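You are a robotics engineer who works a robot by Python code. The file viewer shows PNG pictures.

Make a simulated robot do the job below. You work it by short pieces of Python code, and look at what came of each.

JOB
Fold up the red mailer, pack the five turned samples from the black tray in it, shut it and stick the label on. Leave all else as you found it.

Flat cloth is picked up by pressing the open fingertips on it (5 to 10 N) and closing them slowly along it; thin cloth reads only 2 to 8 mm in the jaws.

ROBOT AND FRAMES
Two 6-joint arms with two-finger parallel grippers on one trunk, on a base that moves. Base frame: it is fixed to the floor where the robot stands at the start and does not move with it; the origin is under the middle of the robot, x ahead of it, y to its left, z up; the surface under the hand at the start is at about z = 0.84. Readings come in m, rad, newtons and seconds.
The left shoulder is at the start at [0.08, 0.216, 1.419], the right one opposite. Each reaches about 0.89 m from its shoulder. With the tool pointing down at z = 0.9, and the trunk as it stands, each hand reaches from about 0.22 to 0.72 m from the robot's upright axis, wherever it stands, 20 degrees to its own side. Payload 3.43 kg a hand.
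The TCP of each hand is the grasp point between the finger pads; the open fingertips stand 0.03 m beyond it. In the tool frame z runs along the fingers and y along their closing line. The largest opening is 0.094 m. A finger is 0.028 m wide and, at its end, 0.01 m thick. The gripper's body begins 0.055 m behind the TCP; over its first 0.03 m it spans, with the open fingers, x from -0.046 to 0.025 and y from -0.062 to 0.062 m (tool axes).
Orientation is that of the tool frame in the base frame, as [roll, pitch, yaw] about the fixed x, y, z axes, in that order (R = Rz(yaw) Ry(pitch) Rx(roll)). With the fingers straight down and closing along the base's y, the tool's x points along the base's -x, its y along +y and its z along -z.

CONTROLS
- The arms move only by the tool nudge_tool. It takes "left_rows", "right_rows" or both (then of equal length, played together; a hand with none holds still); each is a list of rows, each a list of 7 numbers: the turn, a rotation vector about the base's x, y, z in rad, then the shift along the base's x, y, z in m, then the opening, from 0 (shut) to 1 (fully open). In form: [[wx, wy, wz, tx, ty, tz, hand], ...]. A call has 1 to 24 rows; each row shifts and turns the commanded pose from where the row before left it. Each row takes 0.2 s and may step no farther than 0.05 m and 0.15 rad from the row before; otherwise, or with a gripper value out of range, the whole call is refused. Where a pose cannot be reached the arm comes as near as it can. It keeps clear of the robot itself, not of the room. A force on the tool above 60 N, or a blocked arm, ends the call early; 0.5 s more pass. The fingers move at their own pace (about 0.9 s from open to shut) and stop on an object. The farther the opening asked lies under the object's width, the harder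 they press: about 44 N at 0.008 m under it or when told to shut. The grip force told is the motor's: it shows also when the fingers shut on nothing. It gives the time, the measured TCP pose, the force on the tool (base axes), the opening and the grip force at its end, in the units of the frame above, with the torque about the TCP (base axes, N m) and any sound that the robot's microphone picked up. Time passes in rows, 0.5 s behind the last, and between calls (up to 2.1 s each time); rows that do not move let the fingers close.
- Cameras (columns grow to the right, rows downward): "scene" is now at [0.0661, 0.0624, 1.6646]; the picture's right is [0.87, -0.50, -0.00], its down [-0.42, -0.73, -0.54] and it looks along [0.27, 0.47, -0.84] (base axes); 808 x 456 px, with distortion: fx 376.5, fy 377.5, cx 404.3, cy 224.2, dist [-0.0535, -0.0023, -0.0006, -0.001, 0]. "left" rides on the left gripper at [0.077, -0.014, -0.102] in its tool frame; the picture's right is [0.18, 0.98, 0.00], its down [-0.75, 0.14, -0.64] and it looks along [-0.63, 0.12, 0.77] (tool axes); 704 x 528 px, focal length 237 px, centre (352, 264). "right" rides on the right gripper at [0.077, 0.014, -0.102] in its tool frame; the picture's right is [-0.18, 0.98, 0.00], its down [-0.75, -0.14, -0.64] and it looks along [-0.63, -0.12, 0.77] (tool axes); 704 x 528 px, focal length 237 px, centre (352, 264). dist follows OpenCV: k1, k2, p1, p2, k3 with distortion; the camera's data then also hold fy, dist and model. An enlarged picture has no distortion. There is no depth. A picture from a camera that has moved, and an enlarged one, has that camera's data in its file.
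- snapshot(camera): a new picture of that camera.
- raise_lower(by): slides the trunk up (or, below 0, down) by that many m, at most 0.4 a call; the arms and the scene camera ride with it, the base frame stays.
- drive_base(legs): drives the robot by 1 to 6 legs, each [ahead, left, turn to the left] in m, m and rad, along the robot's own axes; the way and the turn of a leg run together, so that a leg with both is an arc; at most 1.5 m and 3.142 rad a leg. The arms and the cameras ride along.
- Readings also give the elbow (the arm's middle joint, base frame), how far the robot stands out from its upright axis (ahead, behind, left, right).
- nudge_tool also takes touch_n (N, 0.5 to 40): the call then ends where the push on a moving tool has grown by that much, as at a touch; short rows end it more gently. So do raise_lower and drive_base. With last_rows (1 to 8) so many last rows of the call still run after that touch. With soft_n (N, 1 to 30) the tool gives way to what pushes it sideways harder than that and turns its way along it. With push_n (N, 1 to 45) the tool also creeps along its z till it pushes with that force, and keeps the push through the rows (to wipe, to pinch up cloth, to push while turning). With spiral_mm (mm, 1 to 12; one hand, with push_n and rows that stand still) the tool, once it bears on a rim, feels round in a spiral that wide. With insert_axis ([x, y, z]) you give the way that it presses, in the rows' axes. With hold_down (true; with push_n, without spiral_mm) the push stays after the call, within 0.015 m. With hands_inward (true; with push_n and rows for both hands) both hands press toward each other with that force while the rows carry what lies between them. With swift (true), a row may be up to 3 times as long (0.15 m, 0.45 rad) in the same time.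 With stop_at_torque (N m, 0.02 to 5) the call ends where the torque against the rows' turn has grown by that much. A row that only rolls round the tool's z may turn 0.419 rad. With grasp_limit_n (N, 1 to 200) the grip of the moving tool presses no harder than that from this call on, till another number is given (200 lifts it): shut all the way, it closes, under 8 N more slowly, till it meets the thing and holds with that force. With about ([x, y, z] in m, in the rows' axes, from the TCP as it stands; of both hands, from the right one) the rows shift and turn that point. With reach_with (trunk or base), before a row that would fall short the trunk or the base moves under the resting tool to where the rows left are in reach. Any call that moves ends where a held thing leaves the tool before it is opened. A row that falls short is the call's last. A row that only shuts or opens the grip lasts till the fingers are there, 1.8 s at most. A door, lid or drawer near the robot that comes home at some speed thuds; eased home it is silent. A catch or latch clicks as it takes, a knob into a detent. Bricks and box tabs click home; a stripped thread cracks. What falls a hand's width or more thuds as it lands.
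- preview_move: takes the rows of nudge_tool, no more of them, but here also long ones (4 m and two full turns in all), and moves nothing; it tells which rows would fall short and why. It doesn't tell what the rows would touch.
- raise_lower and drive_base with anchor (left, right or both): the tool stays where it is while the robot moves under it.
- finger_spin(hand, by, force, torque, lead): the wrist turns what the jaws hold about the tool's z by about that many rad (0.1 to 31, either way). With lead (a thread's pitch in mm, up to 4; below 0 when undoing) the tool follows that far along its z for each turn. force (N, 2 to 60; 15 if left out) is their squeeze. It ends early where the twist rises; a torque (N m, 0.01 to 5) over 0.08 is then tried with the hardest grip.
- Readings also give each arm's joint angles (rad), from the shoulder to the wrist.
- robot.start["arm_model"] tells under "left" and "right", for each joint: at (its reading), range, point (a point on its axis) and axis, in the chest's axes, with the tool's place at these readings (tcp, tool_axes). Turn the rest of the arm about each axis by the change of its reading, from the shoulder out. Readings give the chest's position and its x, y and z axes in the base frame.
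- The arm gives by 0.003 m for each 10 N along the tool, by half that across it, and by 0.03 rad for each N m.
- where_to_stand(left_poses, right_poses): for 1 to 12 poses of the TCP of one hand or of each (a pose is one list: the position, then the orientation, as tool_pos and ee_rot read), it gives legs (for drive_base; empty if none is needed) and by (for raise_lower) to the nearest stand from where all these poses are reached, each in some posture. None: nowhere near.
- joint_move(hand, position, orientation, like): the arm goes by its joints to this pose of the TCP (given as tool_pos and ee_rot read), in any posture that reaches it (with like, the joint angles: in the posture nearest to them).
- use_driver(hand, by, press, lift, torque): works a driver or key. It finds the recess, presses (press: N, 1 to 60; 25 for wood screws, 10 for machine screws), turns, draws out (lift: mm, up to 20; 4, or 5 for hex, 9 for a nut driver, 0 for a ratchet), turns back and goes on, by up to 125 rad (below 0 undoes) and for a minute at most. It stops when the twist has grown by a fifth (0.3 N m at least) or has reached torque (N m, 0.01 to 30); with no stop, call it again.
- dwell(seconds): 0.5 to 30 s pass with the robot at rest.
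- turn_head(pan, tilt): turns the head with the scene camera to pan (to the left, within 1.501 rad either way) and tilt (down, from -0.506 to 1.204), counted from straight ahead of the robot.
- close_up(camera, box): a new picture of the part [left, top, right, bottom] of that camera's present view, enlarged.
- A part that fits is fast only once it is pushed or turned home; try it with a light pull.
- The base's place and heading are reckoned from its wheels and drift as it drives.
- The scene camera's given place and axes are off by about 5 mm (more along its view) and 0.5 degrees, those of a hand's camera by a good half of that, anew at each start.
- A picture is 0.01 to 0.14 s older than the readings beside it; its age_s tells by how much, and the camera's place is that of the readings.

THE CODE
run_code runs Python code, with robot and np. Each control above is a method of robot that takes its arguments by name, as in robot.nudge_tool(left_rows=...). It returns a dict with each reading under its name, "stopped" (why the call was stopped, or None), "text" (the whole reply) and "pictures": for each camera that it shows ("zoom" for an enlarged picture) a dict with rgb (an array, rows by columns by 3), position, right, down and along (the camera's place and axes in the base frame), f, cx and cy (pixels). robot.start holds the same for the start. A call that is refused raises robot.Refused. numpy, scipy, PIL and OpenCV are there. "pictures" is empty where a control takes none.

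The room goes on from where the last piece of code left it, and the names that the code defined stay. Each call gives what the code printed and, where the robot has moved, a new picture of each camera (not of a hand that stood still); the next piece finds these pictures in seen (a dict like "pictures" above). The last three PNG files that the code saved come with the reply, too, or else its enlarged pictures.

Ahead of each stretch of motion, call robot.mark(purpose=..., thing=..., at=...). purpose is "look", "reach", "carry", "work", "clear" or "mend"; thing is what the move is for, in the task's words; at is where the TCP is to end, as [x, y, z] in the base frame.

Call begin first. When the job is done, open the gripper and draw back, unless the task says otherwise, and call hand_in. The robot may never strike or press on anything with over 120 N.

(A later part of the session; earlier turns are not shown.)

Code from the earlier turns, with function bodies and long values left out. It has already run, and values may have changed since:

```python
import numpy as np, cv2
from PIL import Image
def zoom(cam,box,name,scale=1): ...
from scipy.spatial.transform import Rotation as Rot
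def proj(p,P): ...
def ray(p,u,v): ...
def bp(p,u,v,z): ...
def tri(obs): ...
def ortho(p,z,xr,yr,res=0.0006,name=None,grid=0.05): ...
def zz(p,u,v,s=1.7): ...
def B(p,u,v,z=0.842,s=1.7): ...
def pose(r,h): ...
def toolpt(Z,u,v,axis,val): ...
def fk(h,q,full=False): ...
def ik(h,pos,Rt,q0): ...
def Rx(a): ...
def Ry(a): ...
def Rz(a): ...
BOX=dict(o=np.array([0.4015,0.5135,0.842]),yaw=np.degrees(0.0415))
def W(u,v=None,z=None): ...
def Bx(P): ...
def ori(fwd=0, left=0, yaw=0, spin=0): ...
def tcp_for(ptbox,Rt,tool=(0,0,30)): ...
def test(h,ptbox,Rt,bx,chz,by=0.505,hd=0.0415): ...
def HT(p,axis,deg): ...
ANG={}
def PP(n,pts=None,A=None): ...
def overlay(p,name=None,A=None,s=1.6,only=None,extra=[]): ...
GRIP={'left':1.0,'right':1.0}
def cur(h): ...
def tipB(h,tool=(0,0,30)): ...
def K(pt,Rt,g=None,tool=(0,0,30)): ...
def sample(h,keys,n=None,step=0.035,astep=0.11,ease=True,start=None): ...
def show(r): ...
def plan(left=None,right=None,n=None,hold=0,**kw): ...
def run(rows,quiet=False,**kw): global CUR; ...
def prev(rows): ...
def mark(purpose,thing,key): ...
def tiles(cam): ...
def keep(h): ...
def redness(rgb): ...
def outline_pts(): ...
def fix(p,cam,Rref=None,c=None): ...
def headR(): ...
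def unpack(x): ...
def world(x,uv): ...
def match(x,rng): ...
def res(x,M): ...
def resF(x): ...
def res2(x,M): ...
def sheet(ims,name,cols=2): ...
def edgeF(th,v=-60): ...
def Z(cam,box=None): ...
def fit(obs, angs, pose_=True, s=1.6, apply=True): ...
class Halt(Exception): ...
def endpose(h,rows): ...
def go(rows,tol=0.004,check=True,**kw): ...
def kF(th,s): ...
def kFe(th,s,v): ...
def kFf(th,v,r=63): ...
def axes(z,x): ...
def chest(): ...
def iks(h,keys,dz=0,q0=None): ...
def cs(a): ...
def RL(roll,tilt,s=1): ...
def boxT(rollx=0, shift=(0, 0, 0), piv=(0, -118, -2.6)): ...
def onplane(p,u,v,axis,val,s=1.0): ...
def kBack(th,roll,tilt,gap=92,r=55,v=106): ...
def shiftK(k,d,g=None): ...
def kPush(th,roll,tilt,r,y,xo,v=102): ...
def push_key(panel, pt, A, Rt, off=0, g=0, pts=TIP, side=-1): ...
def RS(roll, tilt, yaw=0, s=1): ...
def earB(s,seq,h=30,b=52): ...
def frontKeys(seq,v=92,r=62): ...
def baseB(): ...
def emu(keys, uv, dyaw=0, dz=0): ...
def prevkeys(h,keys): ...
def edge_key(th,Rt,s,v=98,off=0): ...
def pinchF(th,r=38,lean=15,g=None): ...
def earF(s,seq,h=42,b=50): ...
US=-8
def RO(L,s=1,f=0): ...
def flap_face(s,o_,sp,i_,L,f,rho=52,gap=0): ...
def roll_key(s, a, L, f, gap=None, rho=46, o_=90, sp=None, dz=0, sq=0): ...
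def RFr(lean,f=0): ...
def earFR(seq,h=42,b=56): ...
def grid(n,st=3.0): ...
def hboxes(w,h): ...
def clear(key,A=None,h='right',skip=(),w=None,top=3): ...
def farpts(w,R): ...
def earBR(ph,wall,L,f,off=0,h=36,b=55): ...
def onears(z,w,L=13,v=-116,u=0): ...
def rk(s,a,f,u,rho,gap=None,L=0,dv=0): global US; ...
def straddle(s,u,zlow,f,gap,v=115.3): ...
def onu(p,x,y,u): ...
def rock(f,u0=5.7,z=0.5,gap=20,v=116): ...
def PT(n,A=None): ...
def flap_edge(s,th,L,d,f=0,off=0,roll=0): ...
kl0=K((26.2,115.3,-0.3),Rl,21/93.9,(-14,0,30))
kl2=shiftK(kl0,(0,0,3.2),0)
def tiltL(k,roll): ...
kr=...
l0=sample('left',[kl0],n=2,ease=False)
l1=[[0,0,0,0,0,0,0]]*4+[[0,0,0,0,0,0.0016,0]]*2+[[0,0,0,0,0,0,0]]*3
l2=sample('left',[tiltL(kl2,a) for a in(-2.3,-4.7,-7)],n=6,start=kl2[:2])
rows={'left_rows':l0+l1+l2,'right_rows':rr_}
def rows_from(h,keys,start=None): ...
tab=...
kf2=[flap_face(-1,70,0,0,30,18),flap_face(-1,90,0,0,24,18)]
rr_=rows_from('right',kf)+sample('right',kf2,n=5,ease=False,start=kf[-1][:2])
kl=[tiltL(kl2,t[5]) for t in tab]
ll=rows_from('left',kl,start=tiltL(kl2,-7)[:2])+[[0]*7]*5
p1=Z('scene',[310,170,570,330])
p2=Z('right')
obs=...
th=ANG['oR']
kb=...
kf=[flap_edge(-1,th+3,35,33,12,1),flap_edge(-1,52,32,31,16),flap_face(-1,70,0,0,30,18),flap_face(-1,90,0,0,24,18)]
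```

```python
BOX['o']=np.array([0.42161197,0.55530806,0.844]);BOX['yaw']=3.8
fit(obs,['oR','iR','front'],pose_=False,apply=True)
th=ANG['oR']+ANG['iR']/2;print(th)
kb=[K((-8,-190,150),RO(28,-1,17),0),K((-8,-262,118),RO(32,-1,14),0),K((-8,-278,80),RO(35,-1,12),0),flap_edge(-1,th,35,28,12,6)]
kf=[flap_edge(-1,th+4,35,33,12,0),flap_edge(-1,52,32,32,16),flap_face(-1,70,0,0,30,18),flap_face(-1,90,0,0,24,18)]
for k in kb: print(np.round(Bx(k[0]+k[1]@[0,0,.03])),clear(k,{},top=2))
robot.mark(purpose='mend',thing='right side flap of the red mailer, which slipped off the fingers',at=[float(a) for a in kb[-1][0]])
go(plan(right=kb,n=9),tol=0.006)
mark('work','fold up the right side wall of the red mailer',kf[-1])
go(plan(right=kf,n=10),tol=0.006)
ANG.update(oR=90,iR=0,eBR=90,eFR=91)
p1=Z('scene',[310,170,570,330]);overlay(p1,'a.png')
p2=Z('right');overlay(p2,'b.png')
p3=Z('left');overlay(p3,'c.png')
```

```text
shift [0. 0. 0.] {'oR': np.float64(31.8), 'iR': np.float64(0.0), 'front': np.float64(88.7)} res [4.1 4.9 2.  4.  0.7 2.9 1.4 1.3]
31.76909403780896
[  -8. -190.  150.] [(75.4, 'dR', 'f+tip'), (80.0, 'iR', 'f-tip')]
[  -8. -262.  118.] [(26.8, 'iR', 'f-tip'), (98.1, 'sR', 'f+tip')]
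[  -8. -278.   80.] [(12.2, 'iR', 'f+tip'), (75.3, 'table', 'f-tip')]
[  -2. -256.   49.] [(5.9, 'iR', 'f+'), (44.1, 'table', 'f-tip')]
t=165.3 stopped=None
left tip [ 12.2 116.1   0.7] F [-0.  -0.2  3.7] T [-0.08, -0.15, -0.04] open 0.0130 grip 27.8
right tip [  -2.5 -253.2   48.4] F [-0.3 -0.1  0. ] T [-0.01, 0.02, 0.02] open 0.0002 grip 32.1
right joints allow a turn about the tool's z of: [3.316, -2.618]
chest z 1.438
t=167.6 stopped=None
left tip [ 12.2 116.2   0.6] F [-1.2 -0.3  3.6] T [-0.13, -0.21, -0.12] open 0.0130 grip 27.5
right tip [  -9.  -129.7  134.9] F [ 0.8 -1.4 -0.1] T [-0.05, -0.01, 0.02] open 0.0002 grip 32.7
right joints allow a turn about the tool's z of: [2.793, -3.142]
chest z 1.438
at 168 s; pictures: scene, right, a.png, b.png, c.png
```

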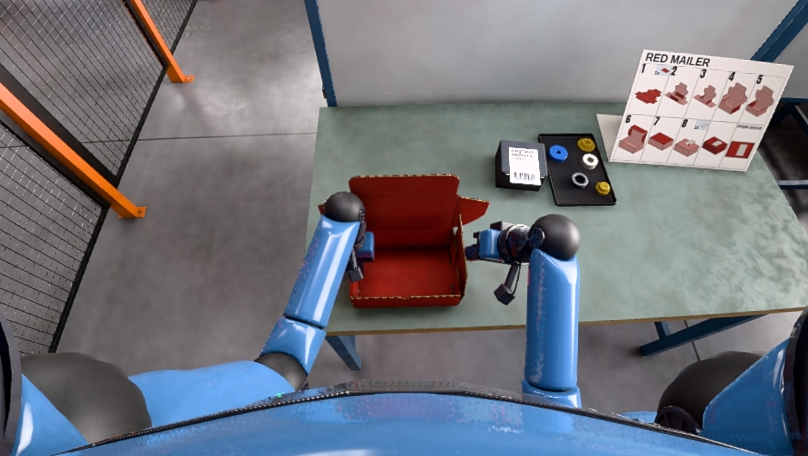

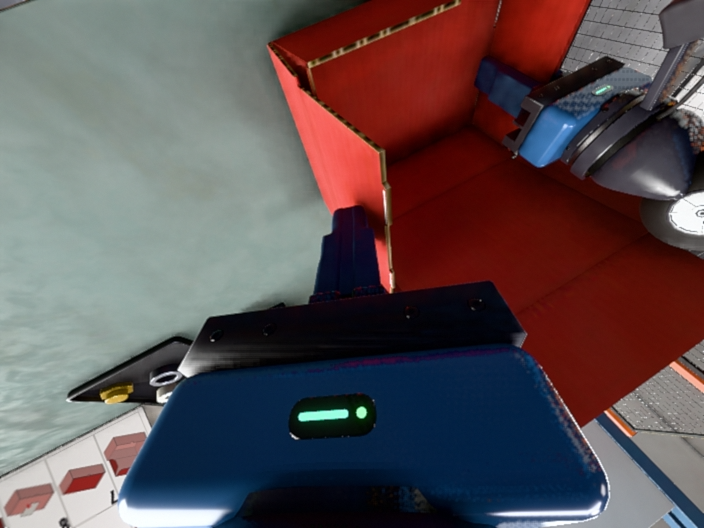

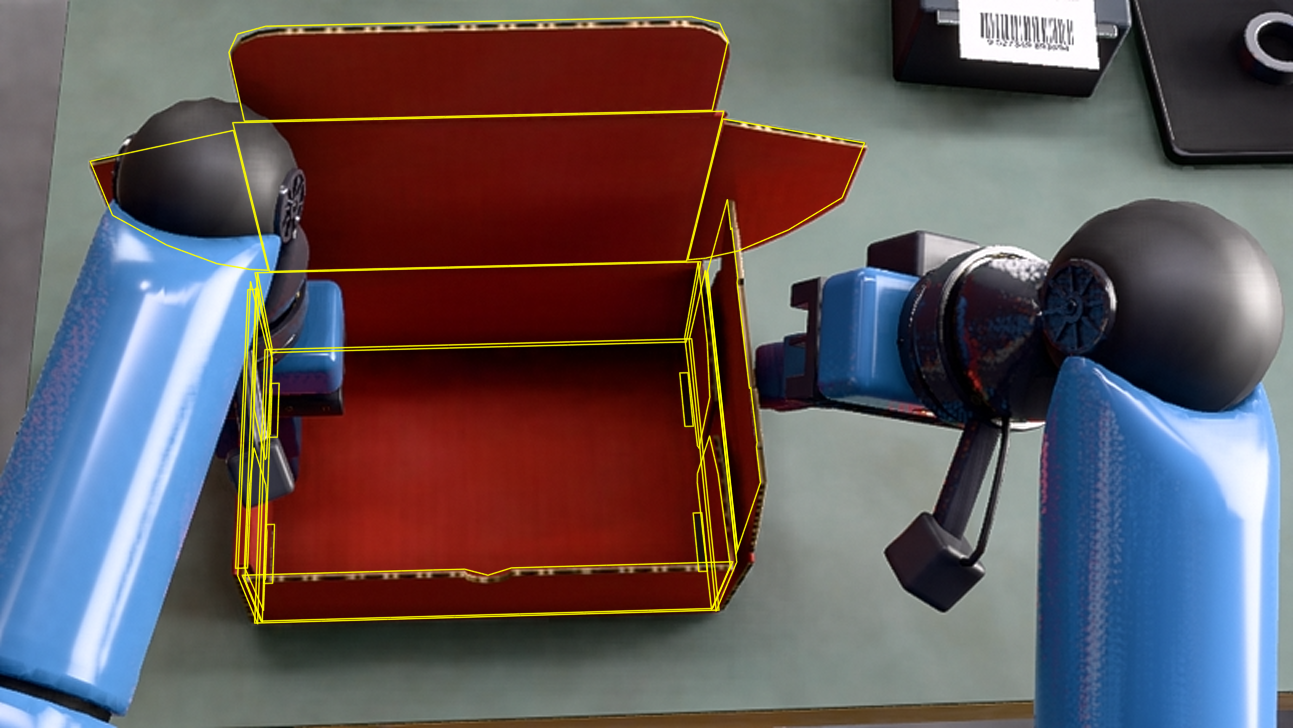

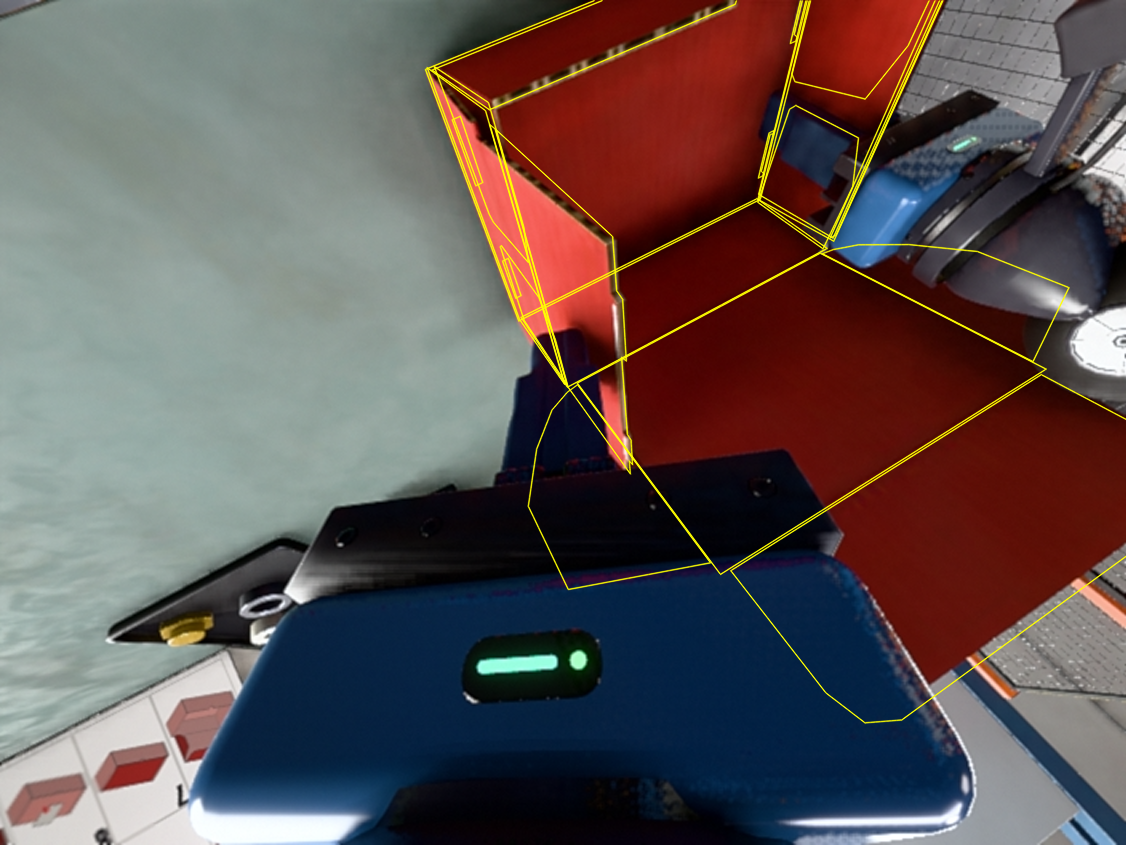

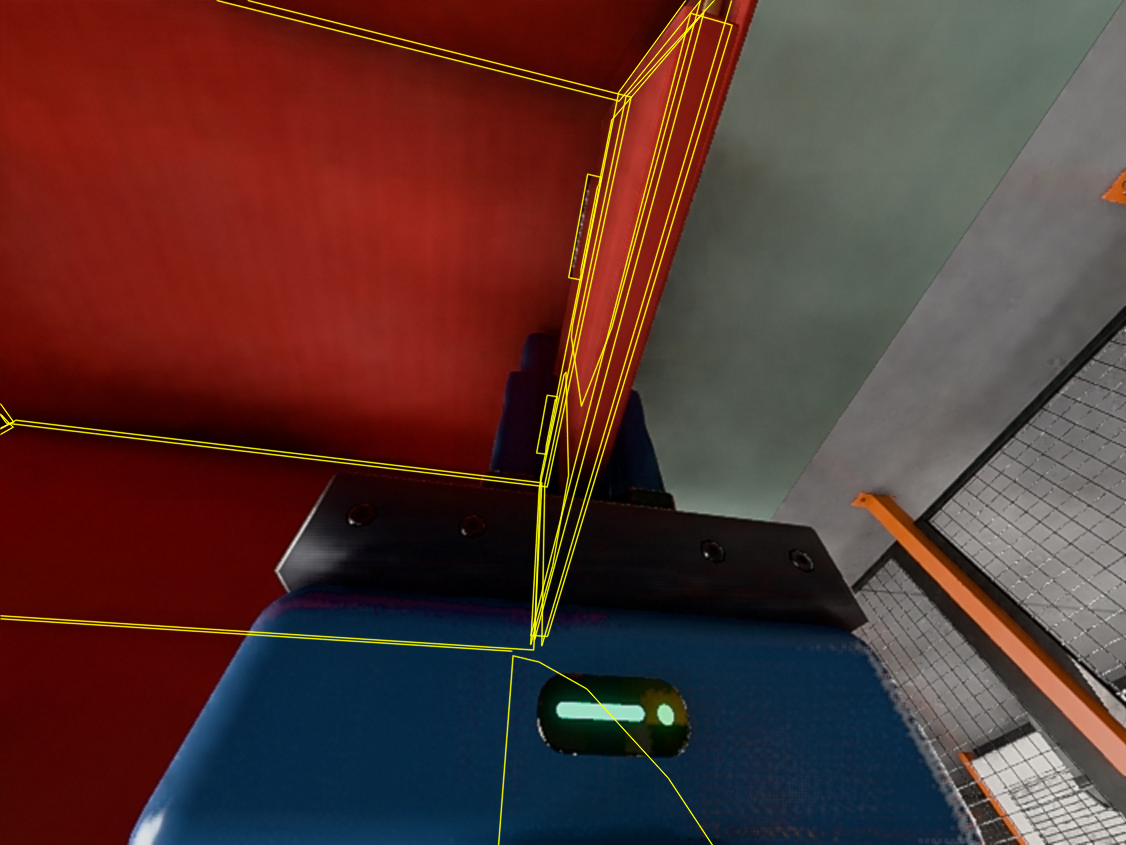

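```python
def rk2(s,a,L,f,u,gap,rho,sp=None):
    global US
    US=u;k=roll_key(s,a,L,f,gap,rho,sp=sp);US=-8
    return k
ANG['back']=84.5
tabR=[(28,18,19,-6,14,46,10),(52,10,20,-4,40,46,15),(75,3,21,-2,64,46,20),(92,0,22,0,72,47,25),(108,0,23,1,66,50,30),(123,0,24,2,None,54,35),(135,0,25,2,None,58,40),(150,0,26,2,None,62,48),(165,0,26,2,None,66,55)]
kR=[rk2(-1,*t) for t in tabR]+[straddle(-1,2,13,26,11)]
for t,k in zip(tabR+[(180,0,0,0,0,0,62)],kR):
    print(t[0],np.round(Bx(k[0]+k[1]@[0,0,.03]),1),round(k[2]*93.9,1),clear(k,{'sR':t[6],'iR':t[0]-t[6]},'right',top=4))
kz=straddle(-1,2,4,26,12.5);print(clear(kz,{'sR':90,'iR':90},'right',top=9))
iks('right',kR+[kz]);prevkeys('right',kR+[kz])
```

```text
28 [  -5.8 -108.4  130.5] 14.0 [(0.3, 'iR', 'f+tip'), (37.4, 'sR', 'f-tip'), (43.0, 'oR', 'f-tip'), (50.3, 'eFR', 'f-tip')]
52 [  -3.8 -103.1  116.5] 40.0 [(-0.0, 'iR', 'f+tip'), (24.7, 'sR', 'f-tip'), (30.0, 'oR', 'f-tip'), (38.8, 'eFR', 'f-tip')]
75 [  -1.8 -104.4  100.3] 64.0 [(0.0, 'iR', 'f+tip'), (21.6, 'sR', 'f-tip'), (23.2, 'oR', 'f-tip'), (33.3, 'eFR', 'f-tip')]
92 [   0.2 -104.6   86.9] 72.0 [(0.2, 'iR', 'f+tip'), (21.7, 'sR', 'f-tip'), (21.8, 'oR', 'f-tip'), (30.0, 'eFR', 'f-tip')]
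108 [   1.2 -100.2   73. ] 66.0 [(-0.2, 'iR', 'f+tip'), (13.9, 'oR', 'f-tip'), (13.9, 'sR', 'f-tip'), (18.3, 'eFR', 'f-tip')]
123 [  2.2 -95.4  58.9] 53.2 [(0.3, 'iR', 'f+tip'), (0.8, 'sR', 'f-'), (0.9, 'oR', 'f-'), (5.4, 'eBR', 'f-tip')]
135 [  2.2 -97.2  47.1] 49.5 [(-0.1, 'iR', 'f+tip'), (0.7, 'oR', 'f-'), (0.7, 'sR', 'f-'), (4.4, 'eFR', 'f-')]
150 [   2.2 -101.9   33.8] 40.3 [(0.1, 'iR', 'f+tip'), (0.7, 'oR', 'f-'), (0.7, 'sR', 'f-'), (4.2, 'eFR', 'f-')]
165 [   2.2 -108.    22.9] 27.9 [(0.7, 'oR', 'f-'), (0.7, 'sR', 'f-'), (1.2, 'iR', 'f+tip'), (4.1, 'eFR', 'f-')]
180 [   2.  -115.3   19.1] 11.0 [(-0.5, 'oR', 'f-'), (-0.5, 'sR', 'f-'), (-0.0, 'iR', 'f+'), (0.9, 'eFR', 'f+')]
[(-2.4, 'oR', 'palm'), (-2.3, 'iR', 'palm'), (-2.3, 'sR', 'palm'), (1.4, 'eFR', 'palm'), (4.0, 'base', 'f+tip'), (4.9, 'eBR', 'f-tip'), (6.6, 'table', 'f+tip'), (10.4, 'front', 'body'), (62.5, 'back', 'f+tip')]
   right [ -16. -117.  157.] [-0.12 -0.17  0.    2.22  0.27 -1.67  0.22] 0.0
   right [ -14. -108.  144.] [-0.25 -0.17  0.    2.19  0.09 -1.64  0.27] 0.0
   right [ -13. -106.  128.] [-0.34 -0.17  0.    2.14 -0.06 -1.6   0.3 ] 0.0
   right [ -11. -105.  115.] [-0.38 -0.17  0.    2.1  -0.13 -1.56  0.33] 0.0
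   right [ -11. -100.  101.] [-0.4  -0.19  0.    2.06 -0.14 -1.49  0.35] 0.0
   right [-10. -95.  86.] [-0.42 -0.2   0.    2.02 -0.16 -1.43  0.38] 0.0
   right [-10. -97.  74.] [-0.41 -0.21  0.    1.99 -0.16 -1.37  0.38] 0.0
   right [ -11. -102.   61.] [-0.4  -0.23  0.    1.96 -0.17 -1.3   0.38] 0.0
   right [ -11. -108.   50.] [-0.38 -0.24  0.    1.93 -0.16 -1.27  0.37] 0.0
   right [ -11. -115.   46.] [-0.36 -0.24  0.    1.92 -0.15 -1.25  0.34] 0.0
   right [ -11. -115.   37.] [-0.36 -0.24  0.    1.89 -0.15 -1.22  0.35] 0.0
every row is in reach
at 168 s; pictures: scene
```

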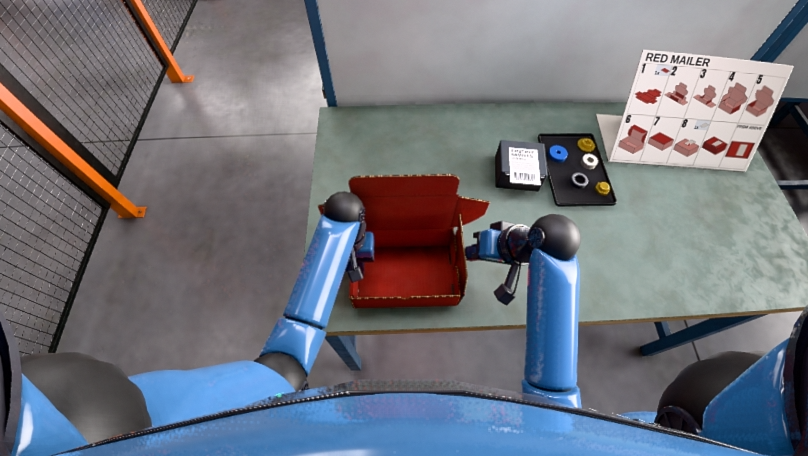

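```python
mark('work','roll the right wall of the red mailer over the ears',kR[-1])
try: go(plan(right=kR[:5],n=11),tol=0.007)
except Halt as e: print('HALT',e)
ANG.update(sR=30,iR=78)
p1=Z('scene',[310,170,570,330]);overlay(p1,'a.png')
p2=Z('right');overlay(p2,'b.png')
```

```text
t=170.3 stopped=None
left tip [ 10.5 116.3   0.5] F [ 1.4 -0.3  1.7] T [-0.02, -0.22, 0.1] open 0.0130 grip 27.4
right tip [   2.7 -100.8   74. ] F [-2.2  0.4  1.3] T [0.08, 0.07, 0.02] open 0.0657 grip 0.4
right joints allow a turn about the tool's z of: [2.618, -3.316]
chest z 1.438
at 170 s; pictures: scene, right, a.png, b.png
```

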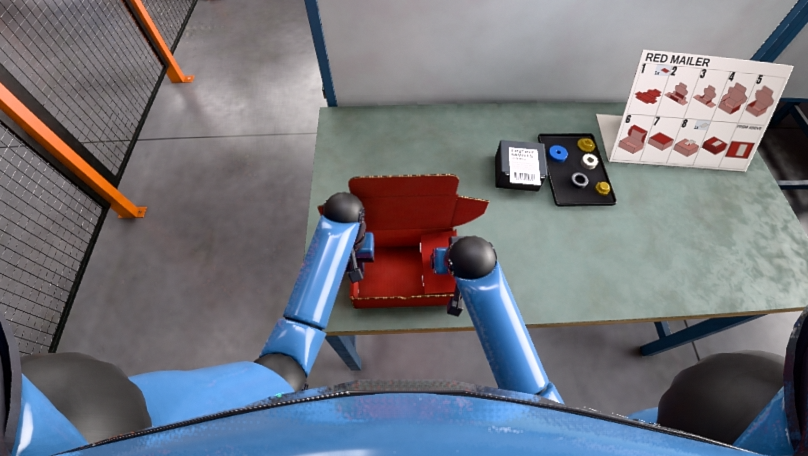

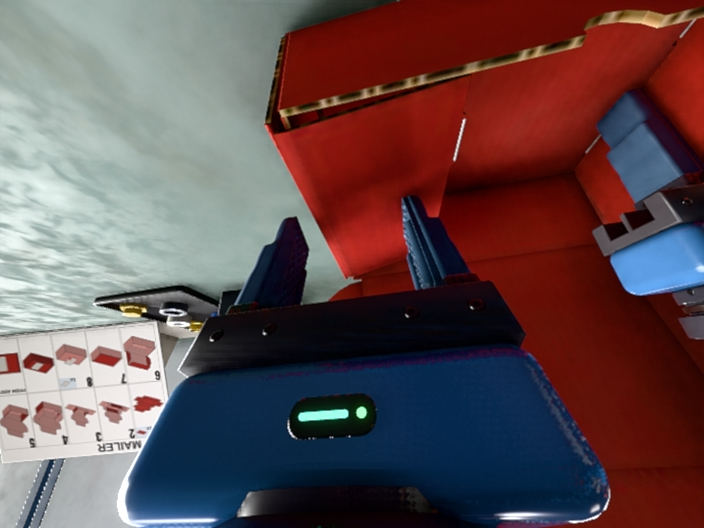

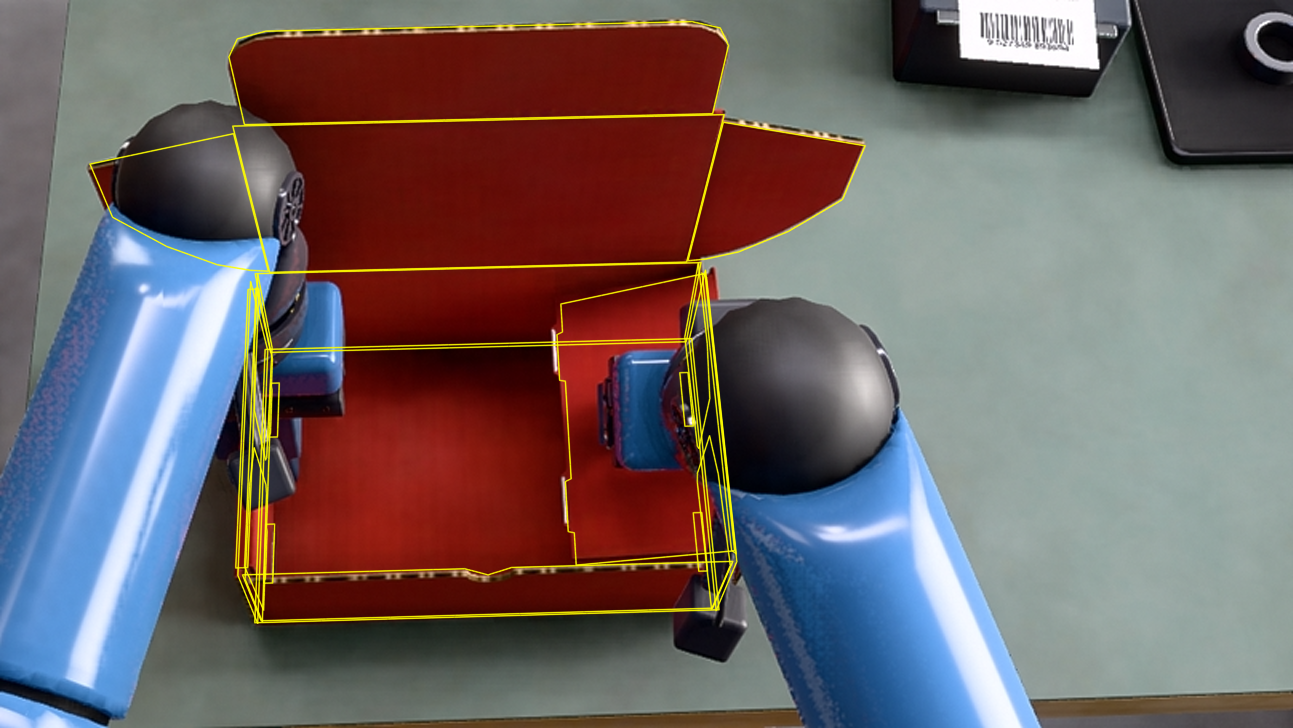

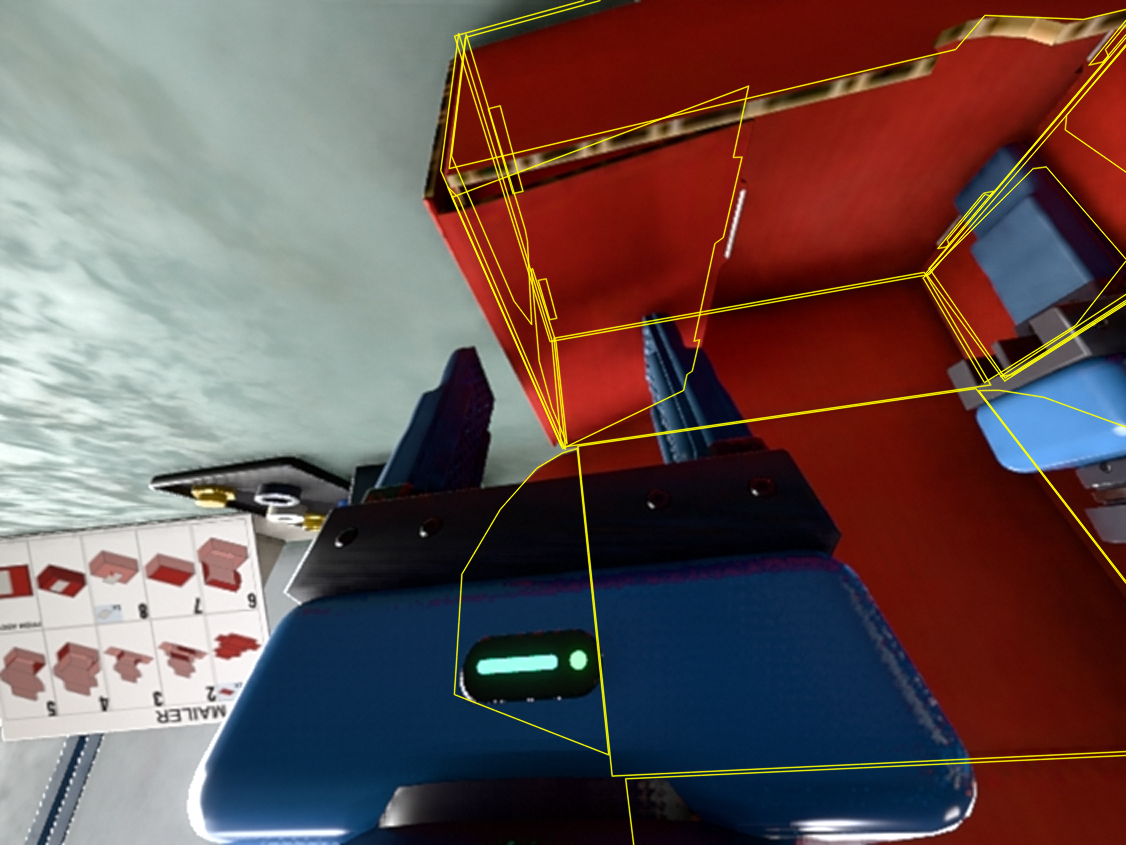

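```python
z1=Z('right',[245,90,325,160]);Image.fromarray(np.clip(z1['rgb']*1.4,0,255).astype(np.uint8)).save('b.png')
z2=Z('scene',[425,215,475,255]);Image.fromarray(np.clip(z2['rgb']*1.4,0,255).astype(np.uint8)).save('a.png')
```

```text
at 170 s; pictures: b.png, a.png
```

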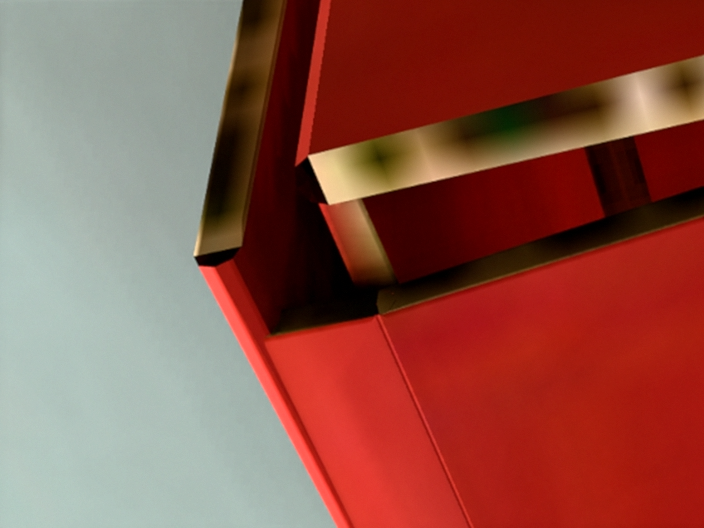

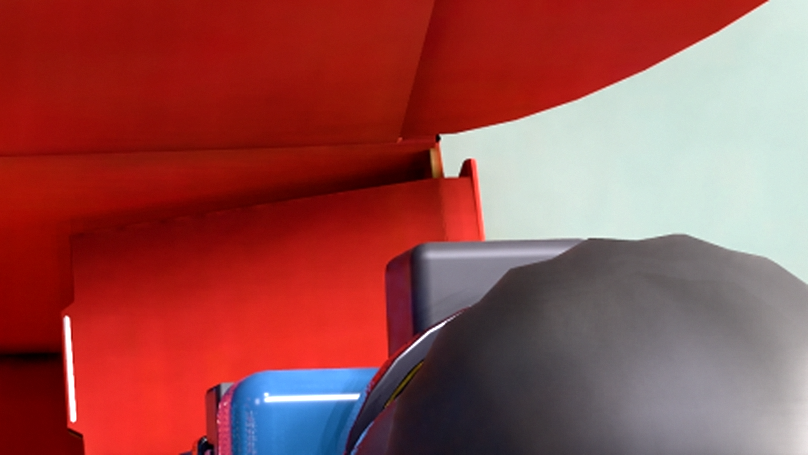

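```python
tabR=[(123,0,24,2,54,54,92),(136,0,25,2,None,59,90),(150,0,26,2,None,63,90),(163,0,26,2,None,66,88)]
kR=[rk2(-1,*t) for t in tabR]+[straddle(-1,2,13,26,8)]
for t,k in zip(tabR+[(180,0,0,0,0,0,70)],kR):
    print(t[0],np.round(Bx(k[0]+k[1]@[.014,0,.03]),1),round(k[2]*93.9,1),clear(k,{'sR':t[6],'iR':t[0]-t[6]},'right',top=3))
rR=plan(right=kR,n=10,ease=False,hold=3);print(np.round(np.array(rR['right_rows'])[:,6]*93.9,1))
try: go(rR,tol=0.008,touch_n=25,grasp_limit_n=38)
except Halt as e: print('HALT',e)
ANG.update(sR=80,iR=100)
print('low corner',tipB('right',(14,0,30)),'palm edge',tipB('right',(25,0,-55)))
p2=Z('right');overlay(p2,'b.png')
z1=Z('right',[215,150,375,290]);Image.fromarray(np.clip(z1['rgb']*1.3,0,255).astype(np.uint8)).save('c.png')
z2=Z('scene',[410,220,490,310]);Image.fromarray(np.clip(z2['rgb']*1.5,0,255).astype(np.uint8)).save('a.png')
```

```text
123 [-10.6 -93.4  48.4] 54.0 [(-0.9, 'oR', 'f-'), (-0.9, 'sR', 'f-'), (0.3, 'iR', 'f+tip')]
136 [-10.5 -96.2  35.4] 51.5 [(-0.0, 'iR', 'f+tip'), (0.7, 'oR', 'f-'), (0.7, 'sR', 'f-')]
150 [ -10.4 -100.9   23. ] 42.2 [(0.5, 'iR', 'f+tip'), (0.7, 'oR', 'f-'), (0.7, 'sR', 'f-')]
163 [ -10.4 -106.5   14.4] 31.0 [(0.7, 'oR', 'f-'), (0.7, 'sR', 'f-'), (1.0, 'iR', 'f+tip')]
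180 [ -10.6 -115.3   13. ] 8.0 [(-2.0, 'oR', 'f-'), (-2.0, 'sR', 'f-'), (-1.9, 'iR', 'f+')]
[61.2 56.4 53.2 51.6 45.7 38.9 31.2 23.4 15.7  8.   8.   8.   8. ]
t=172.3 stopped=stopped in row 5 (right hand): the force on the tool changed by as much as was asked; the commanded pose now lies on the row's line, as far along as the tool got
left tip [ 11.7 117.    0.6] F [ 2.4  1.1 -0.2] T [-0.01, 0.02, -0.02] open 0.0130 grip 27.6
right tip [  2.4 -95.1  56.6] F [-0.4 -3.9  4.4] T [-0.03, 0.06, 0.11] open 0.0465 grip 4.1
right joints allow a turn about the tool's z of: [2.618, -3.316]
the left wrist leant on something, up to 4 N
stopped in row 5 (right hand): the force on the tool changed by as much as was asked; the commanded pose now lies on the row's line, as far along as the tool got
chest z 1.437
HALT stopped in row 5 (right hand): the force on the tool changed by as much as was asked; the commanded pose now lies on the row's line, as far along as the tool got
low corner [-10.3 -95.2  50.7] palm edge [-56.  -94.6 123.2]
at 172 s; pictures: scene, right, b.png, c.png, a.png
```

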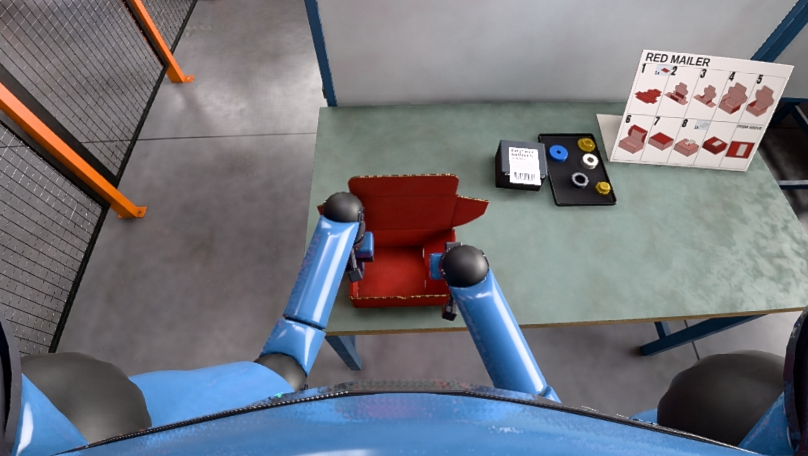

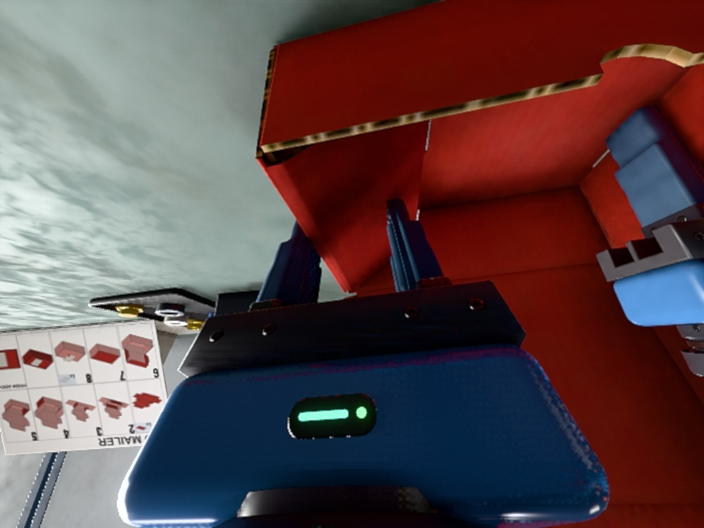

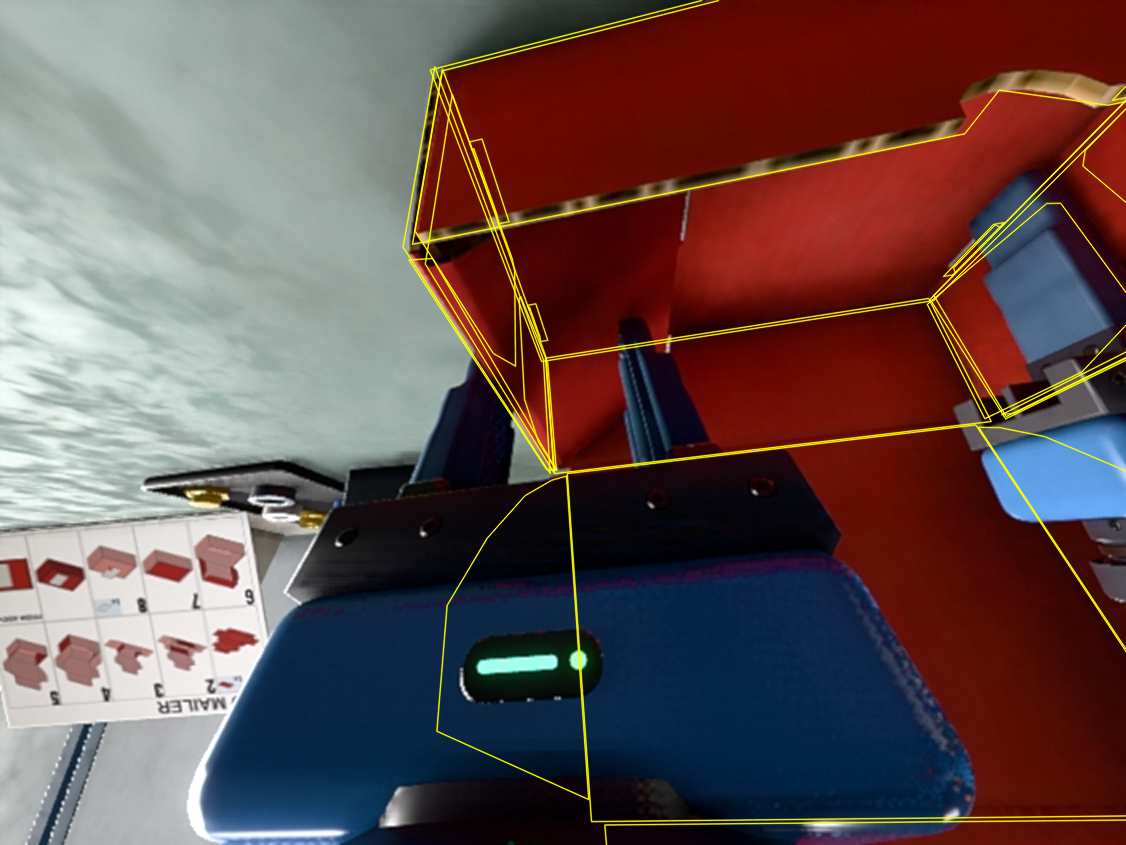

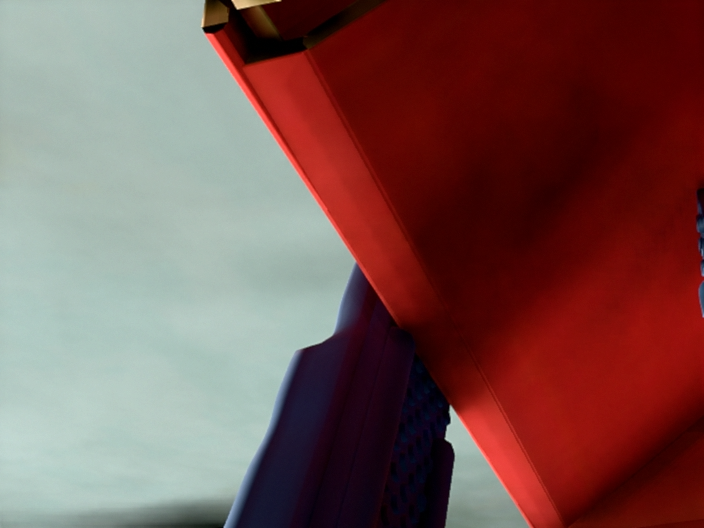

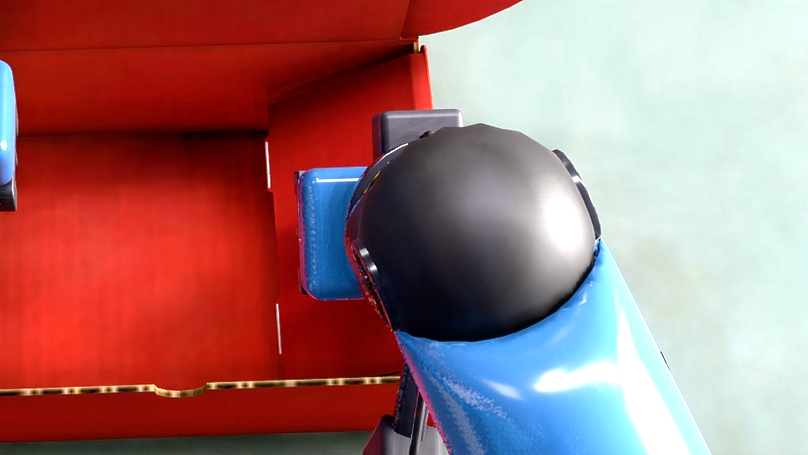

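```python
def jaw(s,vin,vout,z,f,u=2): return straddle(s,u,z,f,vout-vin,(vin+vout)/2)
kR=[jaw(-1,73.5,125,48,25),jaw(-1,74.5,124.5,35,25.5),jaw(-1,82,124.5,23,26),jaw(-1,92,124,14.5,26),jaw(-1,103,123,13,26),straddle(-1,2,13,26,8)]
rr_=sample('right',kR,n=10,ease=False);gs=[r_[6] for r_ in rr_]
for i,r_ in enumerate(rr_): r_[6]=51/93.9 if i<4 else gs[i-1]
rr_+=[[0,0,0,0,0,0,8/93.9]]*4
print(np.round(np.array(rr_)[:,3:]*[1000,1000,1000,93.9],1))
try: go({'right_rows':rr_},tol=0.008,touch_n=25,grasp_limit_n=38)
except Halt as e: print('HALT',e)
print('low corner',tipB('right',(14,0,30)),'palm edge',tipB('right',(25,0,-55)))
p2=Z('right');overlay(p2,'b.png')
z1=Z('right',[215,150,375,290]);Image.fromarray(np.clip(z1['rgb']*1.3,0,255).astype(np.uint8)).save('c.png')
z2=Z('scene',[410,220,490,310]);Image.fromarray(np.clip(z2['rgb']*1.5,0,255).astype(np.uint8)).save('a.png')
```

```text
[[ -0.   -1.5  -0.1  51. ]
 [ -0.   -1.2  -0.4  51. ]
 [ -0.   -0.9  -0.7  51. ]
 [ -0.1  -0.6  -1.1  51. ]
 [ -0.2  -0.3  -7.1  48.4]
 [ -0.1  -1.4 -12.3  50.6]
 [  0.1  -4.3 -10.2  46.4]
 [  0.3  -4.7  -5.1  38.3]
 [  0.2  -3.7  -0.7  28.2]
 [  0.1  -1.8   0.   18.1]
 [  0.    0.    0.    8. ]
 [  0.    0.    0.    8. ]
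 [  0.    0.    0.    8. ]
 [  0.    0.    0.    8. ]]
t=177.0 stopped=None
left tip [ 11.3 116.3   0.7] F [ 1.5 -2.5  0.7] T [-0.05, 0.06, 0.08] open 0.0130 grip 27.2
right tip [   2.8 -115.3   20.9] F [-0.5 -0.7  6. ] T [0.14, 0.11, 0.02] open 0.0134 grip 25.7
right joints allow a turn about the tool's z of: [2.618, -3.316]
chest z 1.438
low corner [  -9.8 -115.3   14.7] palm edge [ -57.2 -116.4   86.1]
at 177 s; pictures: scene, right, b.png, c.png, a.png
```

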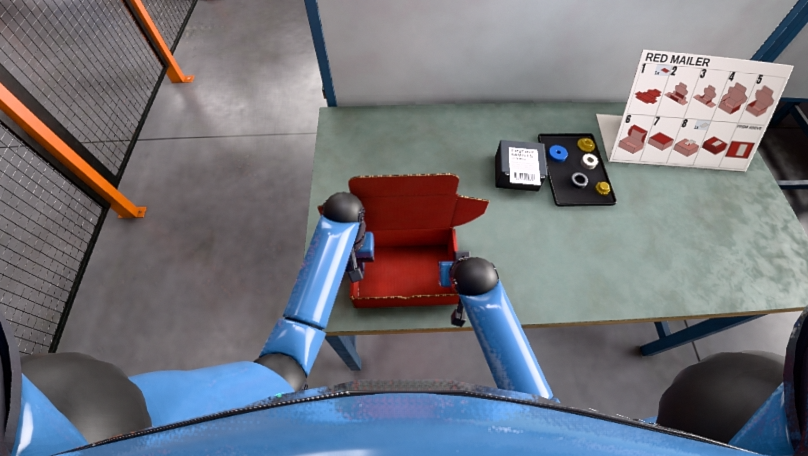

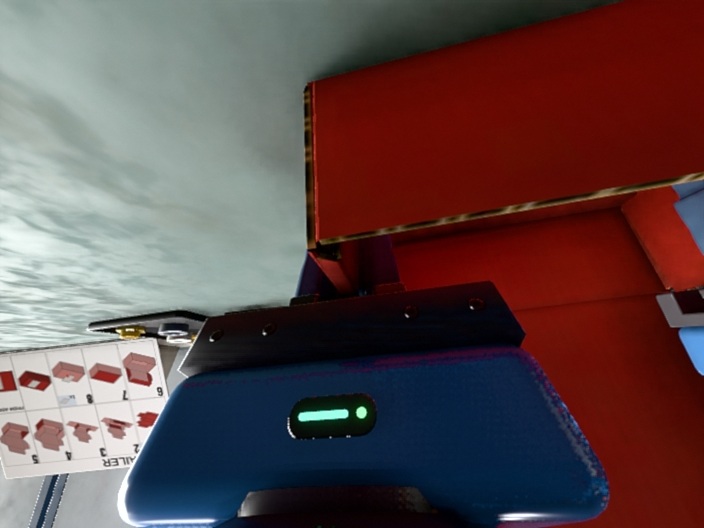

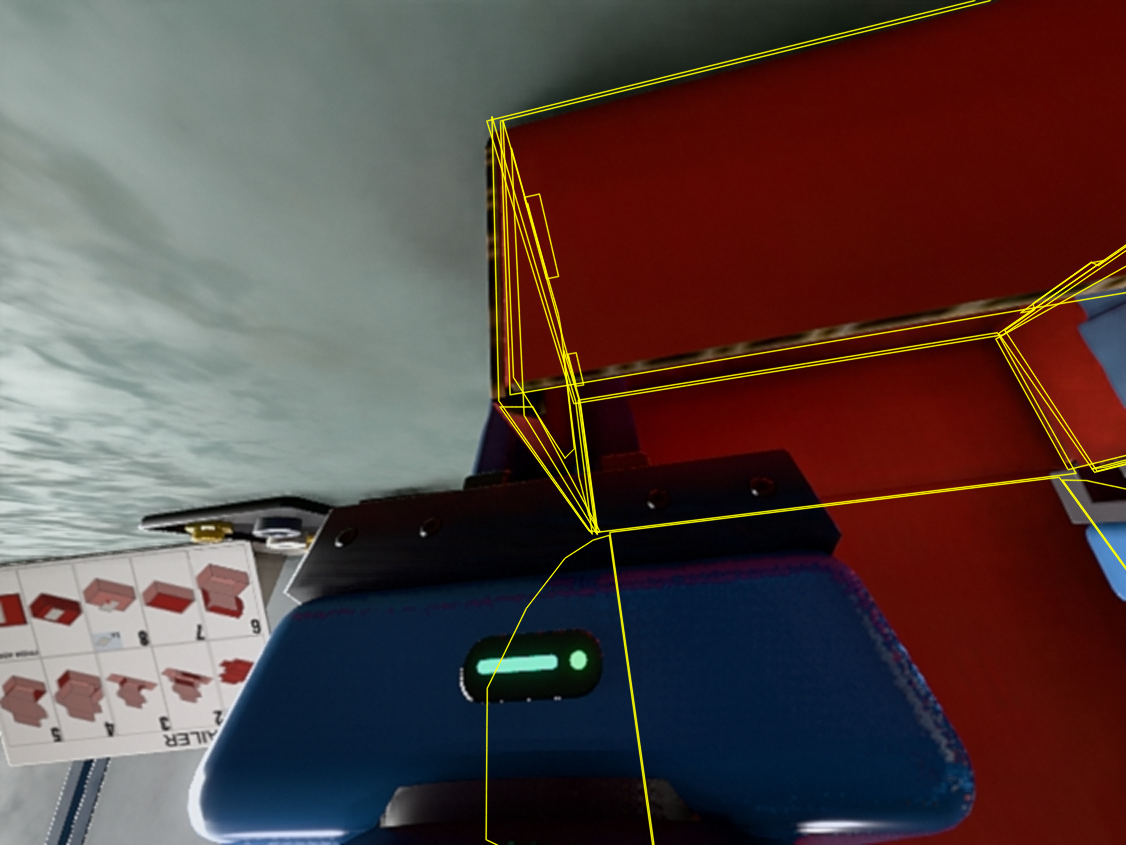

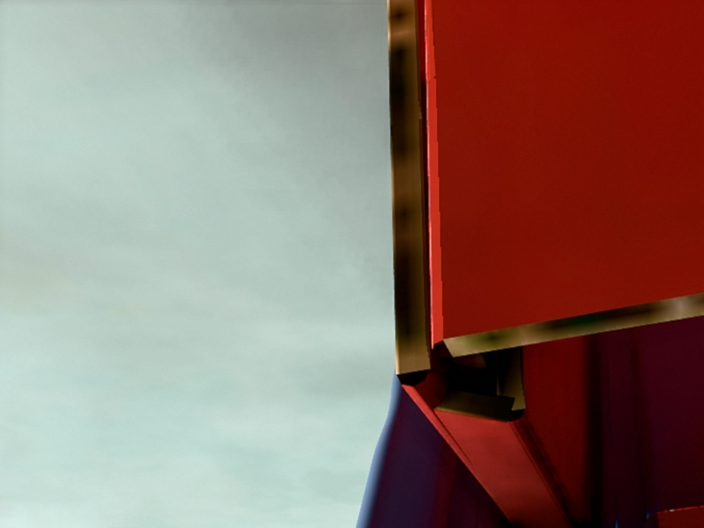

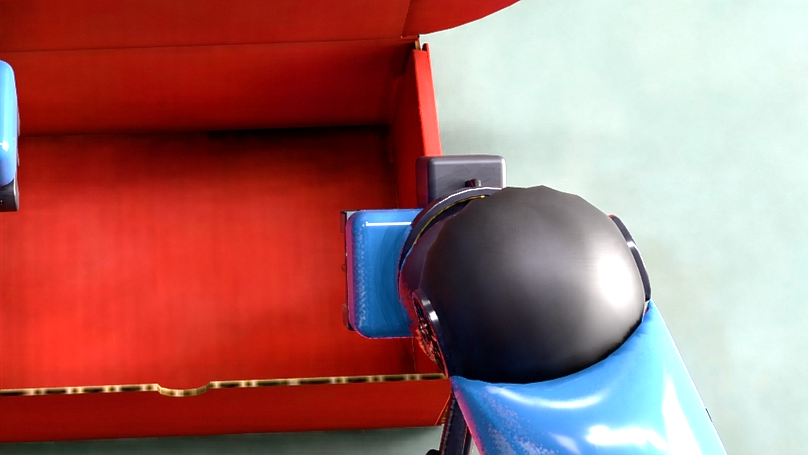

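```python
mark('work','press the right wall tabs of the red mailer into their slots',straddle(-1,2,5,26,12))
r=run({'right_rows':[[0,0,0,0,0,-0.003,8/93.9]]*2+[[0,0,0,0,0,0,8/93.9]]*6},push_n=44,insert_axis=[0,0,-1],grasp_limit_n=10)
print('low corner',tipB('right',(14,0,30)),'palm edge',tipB('right',(25,0,-55)))
z1=Z('right',[255,200,395,310]);Image.fromarray(np.clip(z1['rgb']*1.3,0,255).astype(np.uint8)).save('c.png')
z2=Z('scene',[410,220,490,310]);Image.fromarray(np.clip(z2['rgb']*1.5,0,255).astype(np.uint8)).save('a.png')
```

```text
t=178.8 stopped=None
left tip [ 11.2 116.2   0.6] F [ 2.9  0.2 -0.4] T [-0.08, 0.08, 0.24] open 0.0130 grip 27.7
right tip [   1.7 -112.7    7.3] F [-2.7 -7.1 43.9] T [-0.13, 1.35, 0.21] open 0.0139 grip 8.3
right joints allow a turn about the tool's z of: [2.618, -3.316]
heard: click, click
chest z 1.437
low corner [ -11.  -112.8    1.4] palm edge [ -56.7 -113.2   73.9]
at 179 s; pictures: scene, right, c.png, a.png
```

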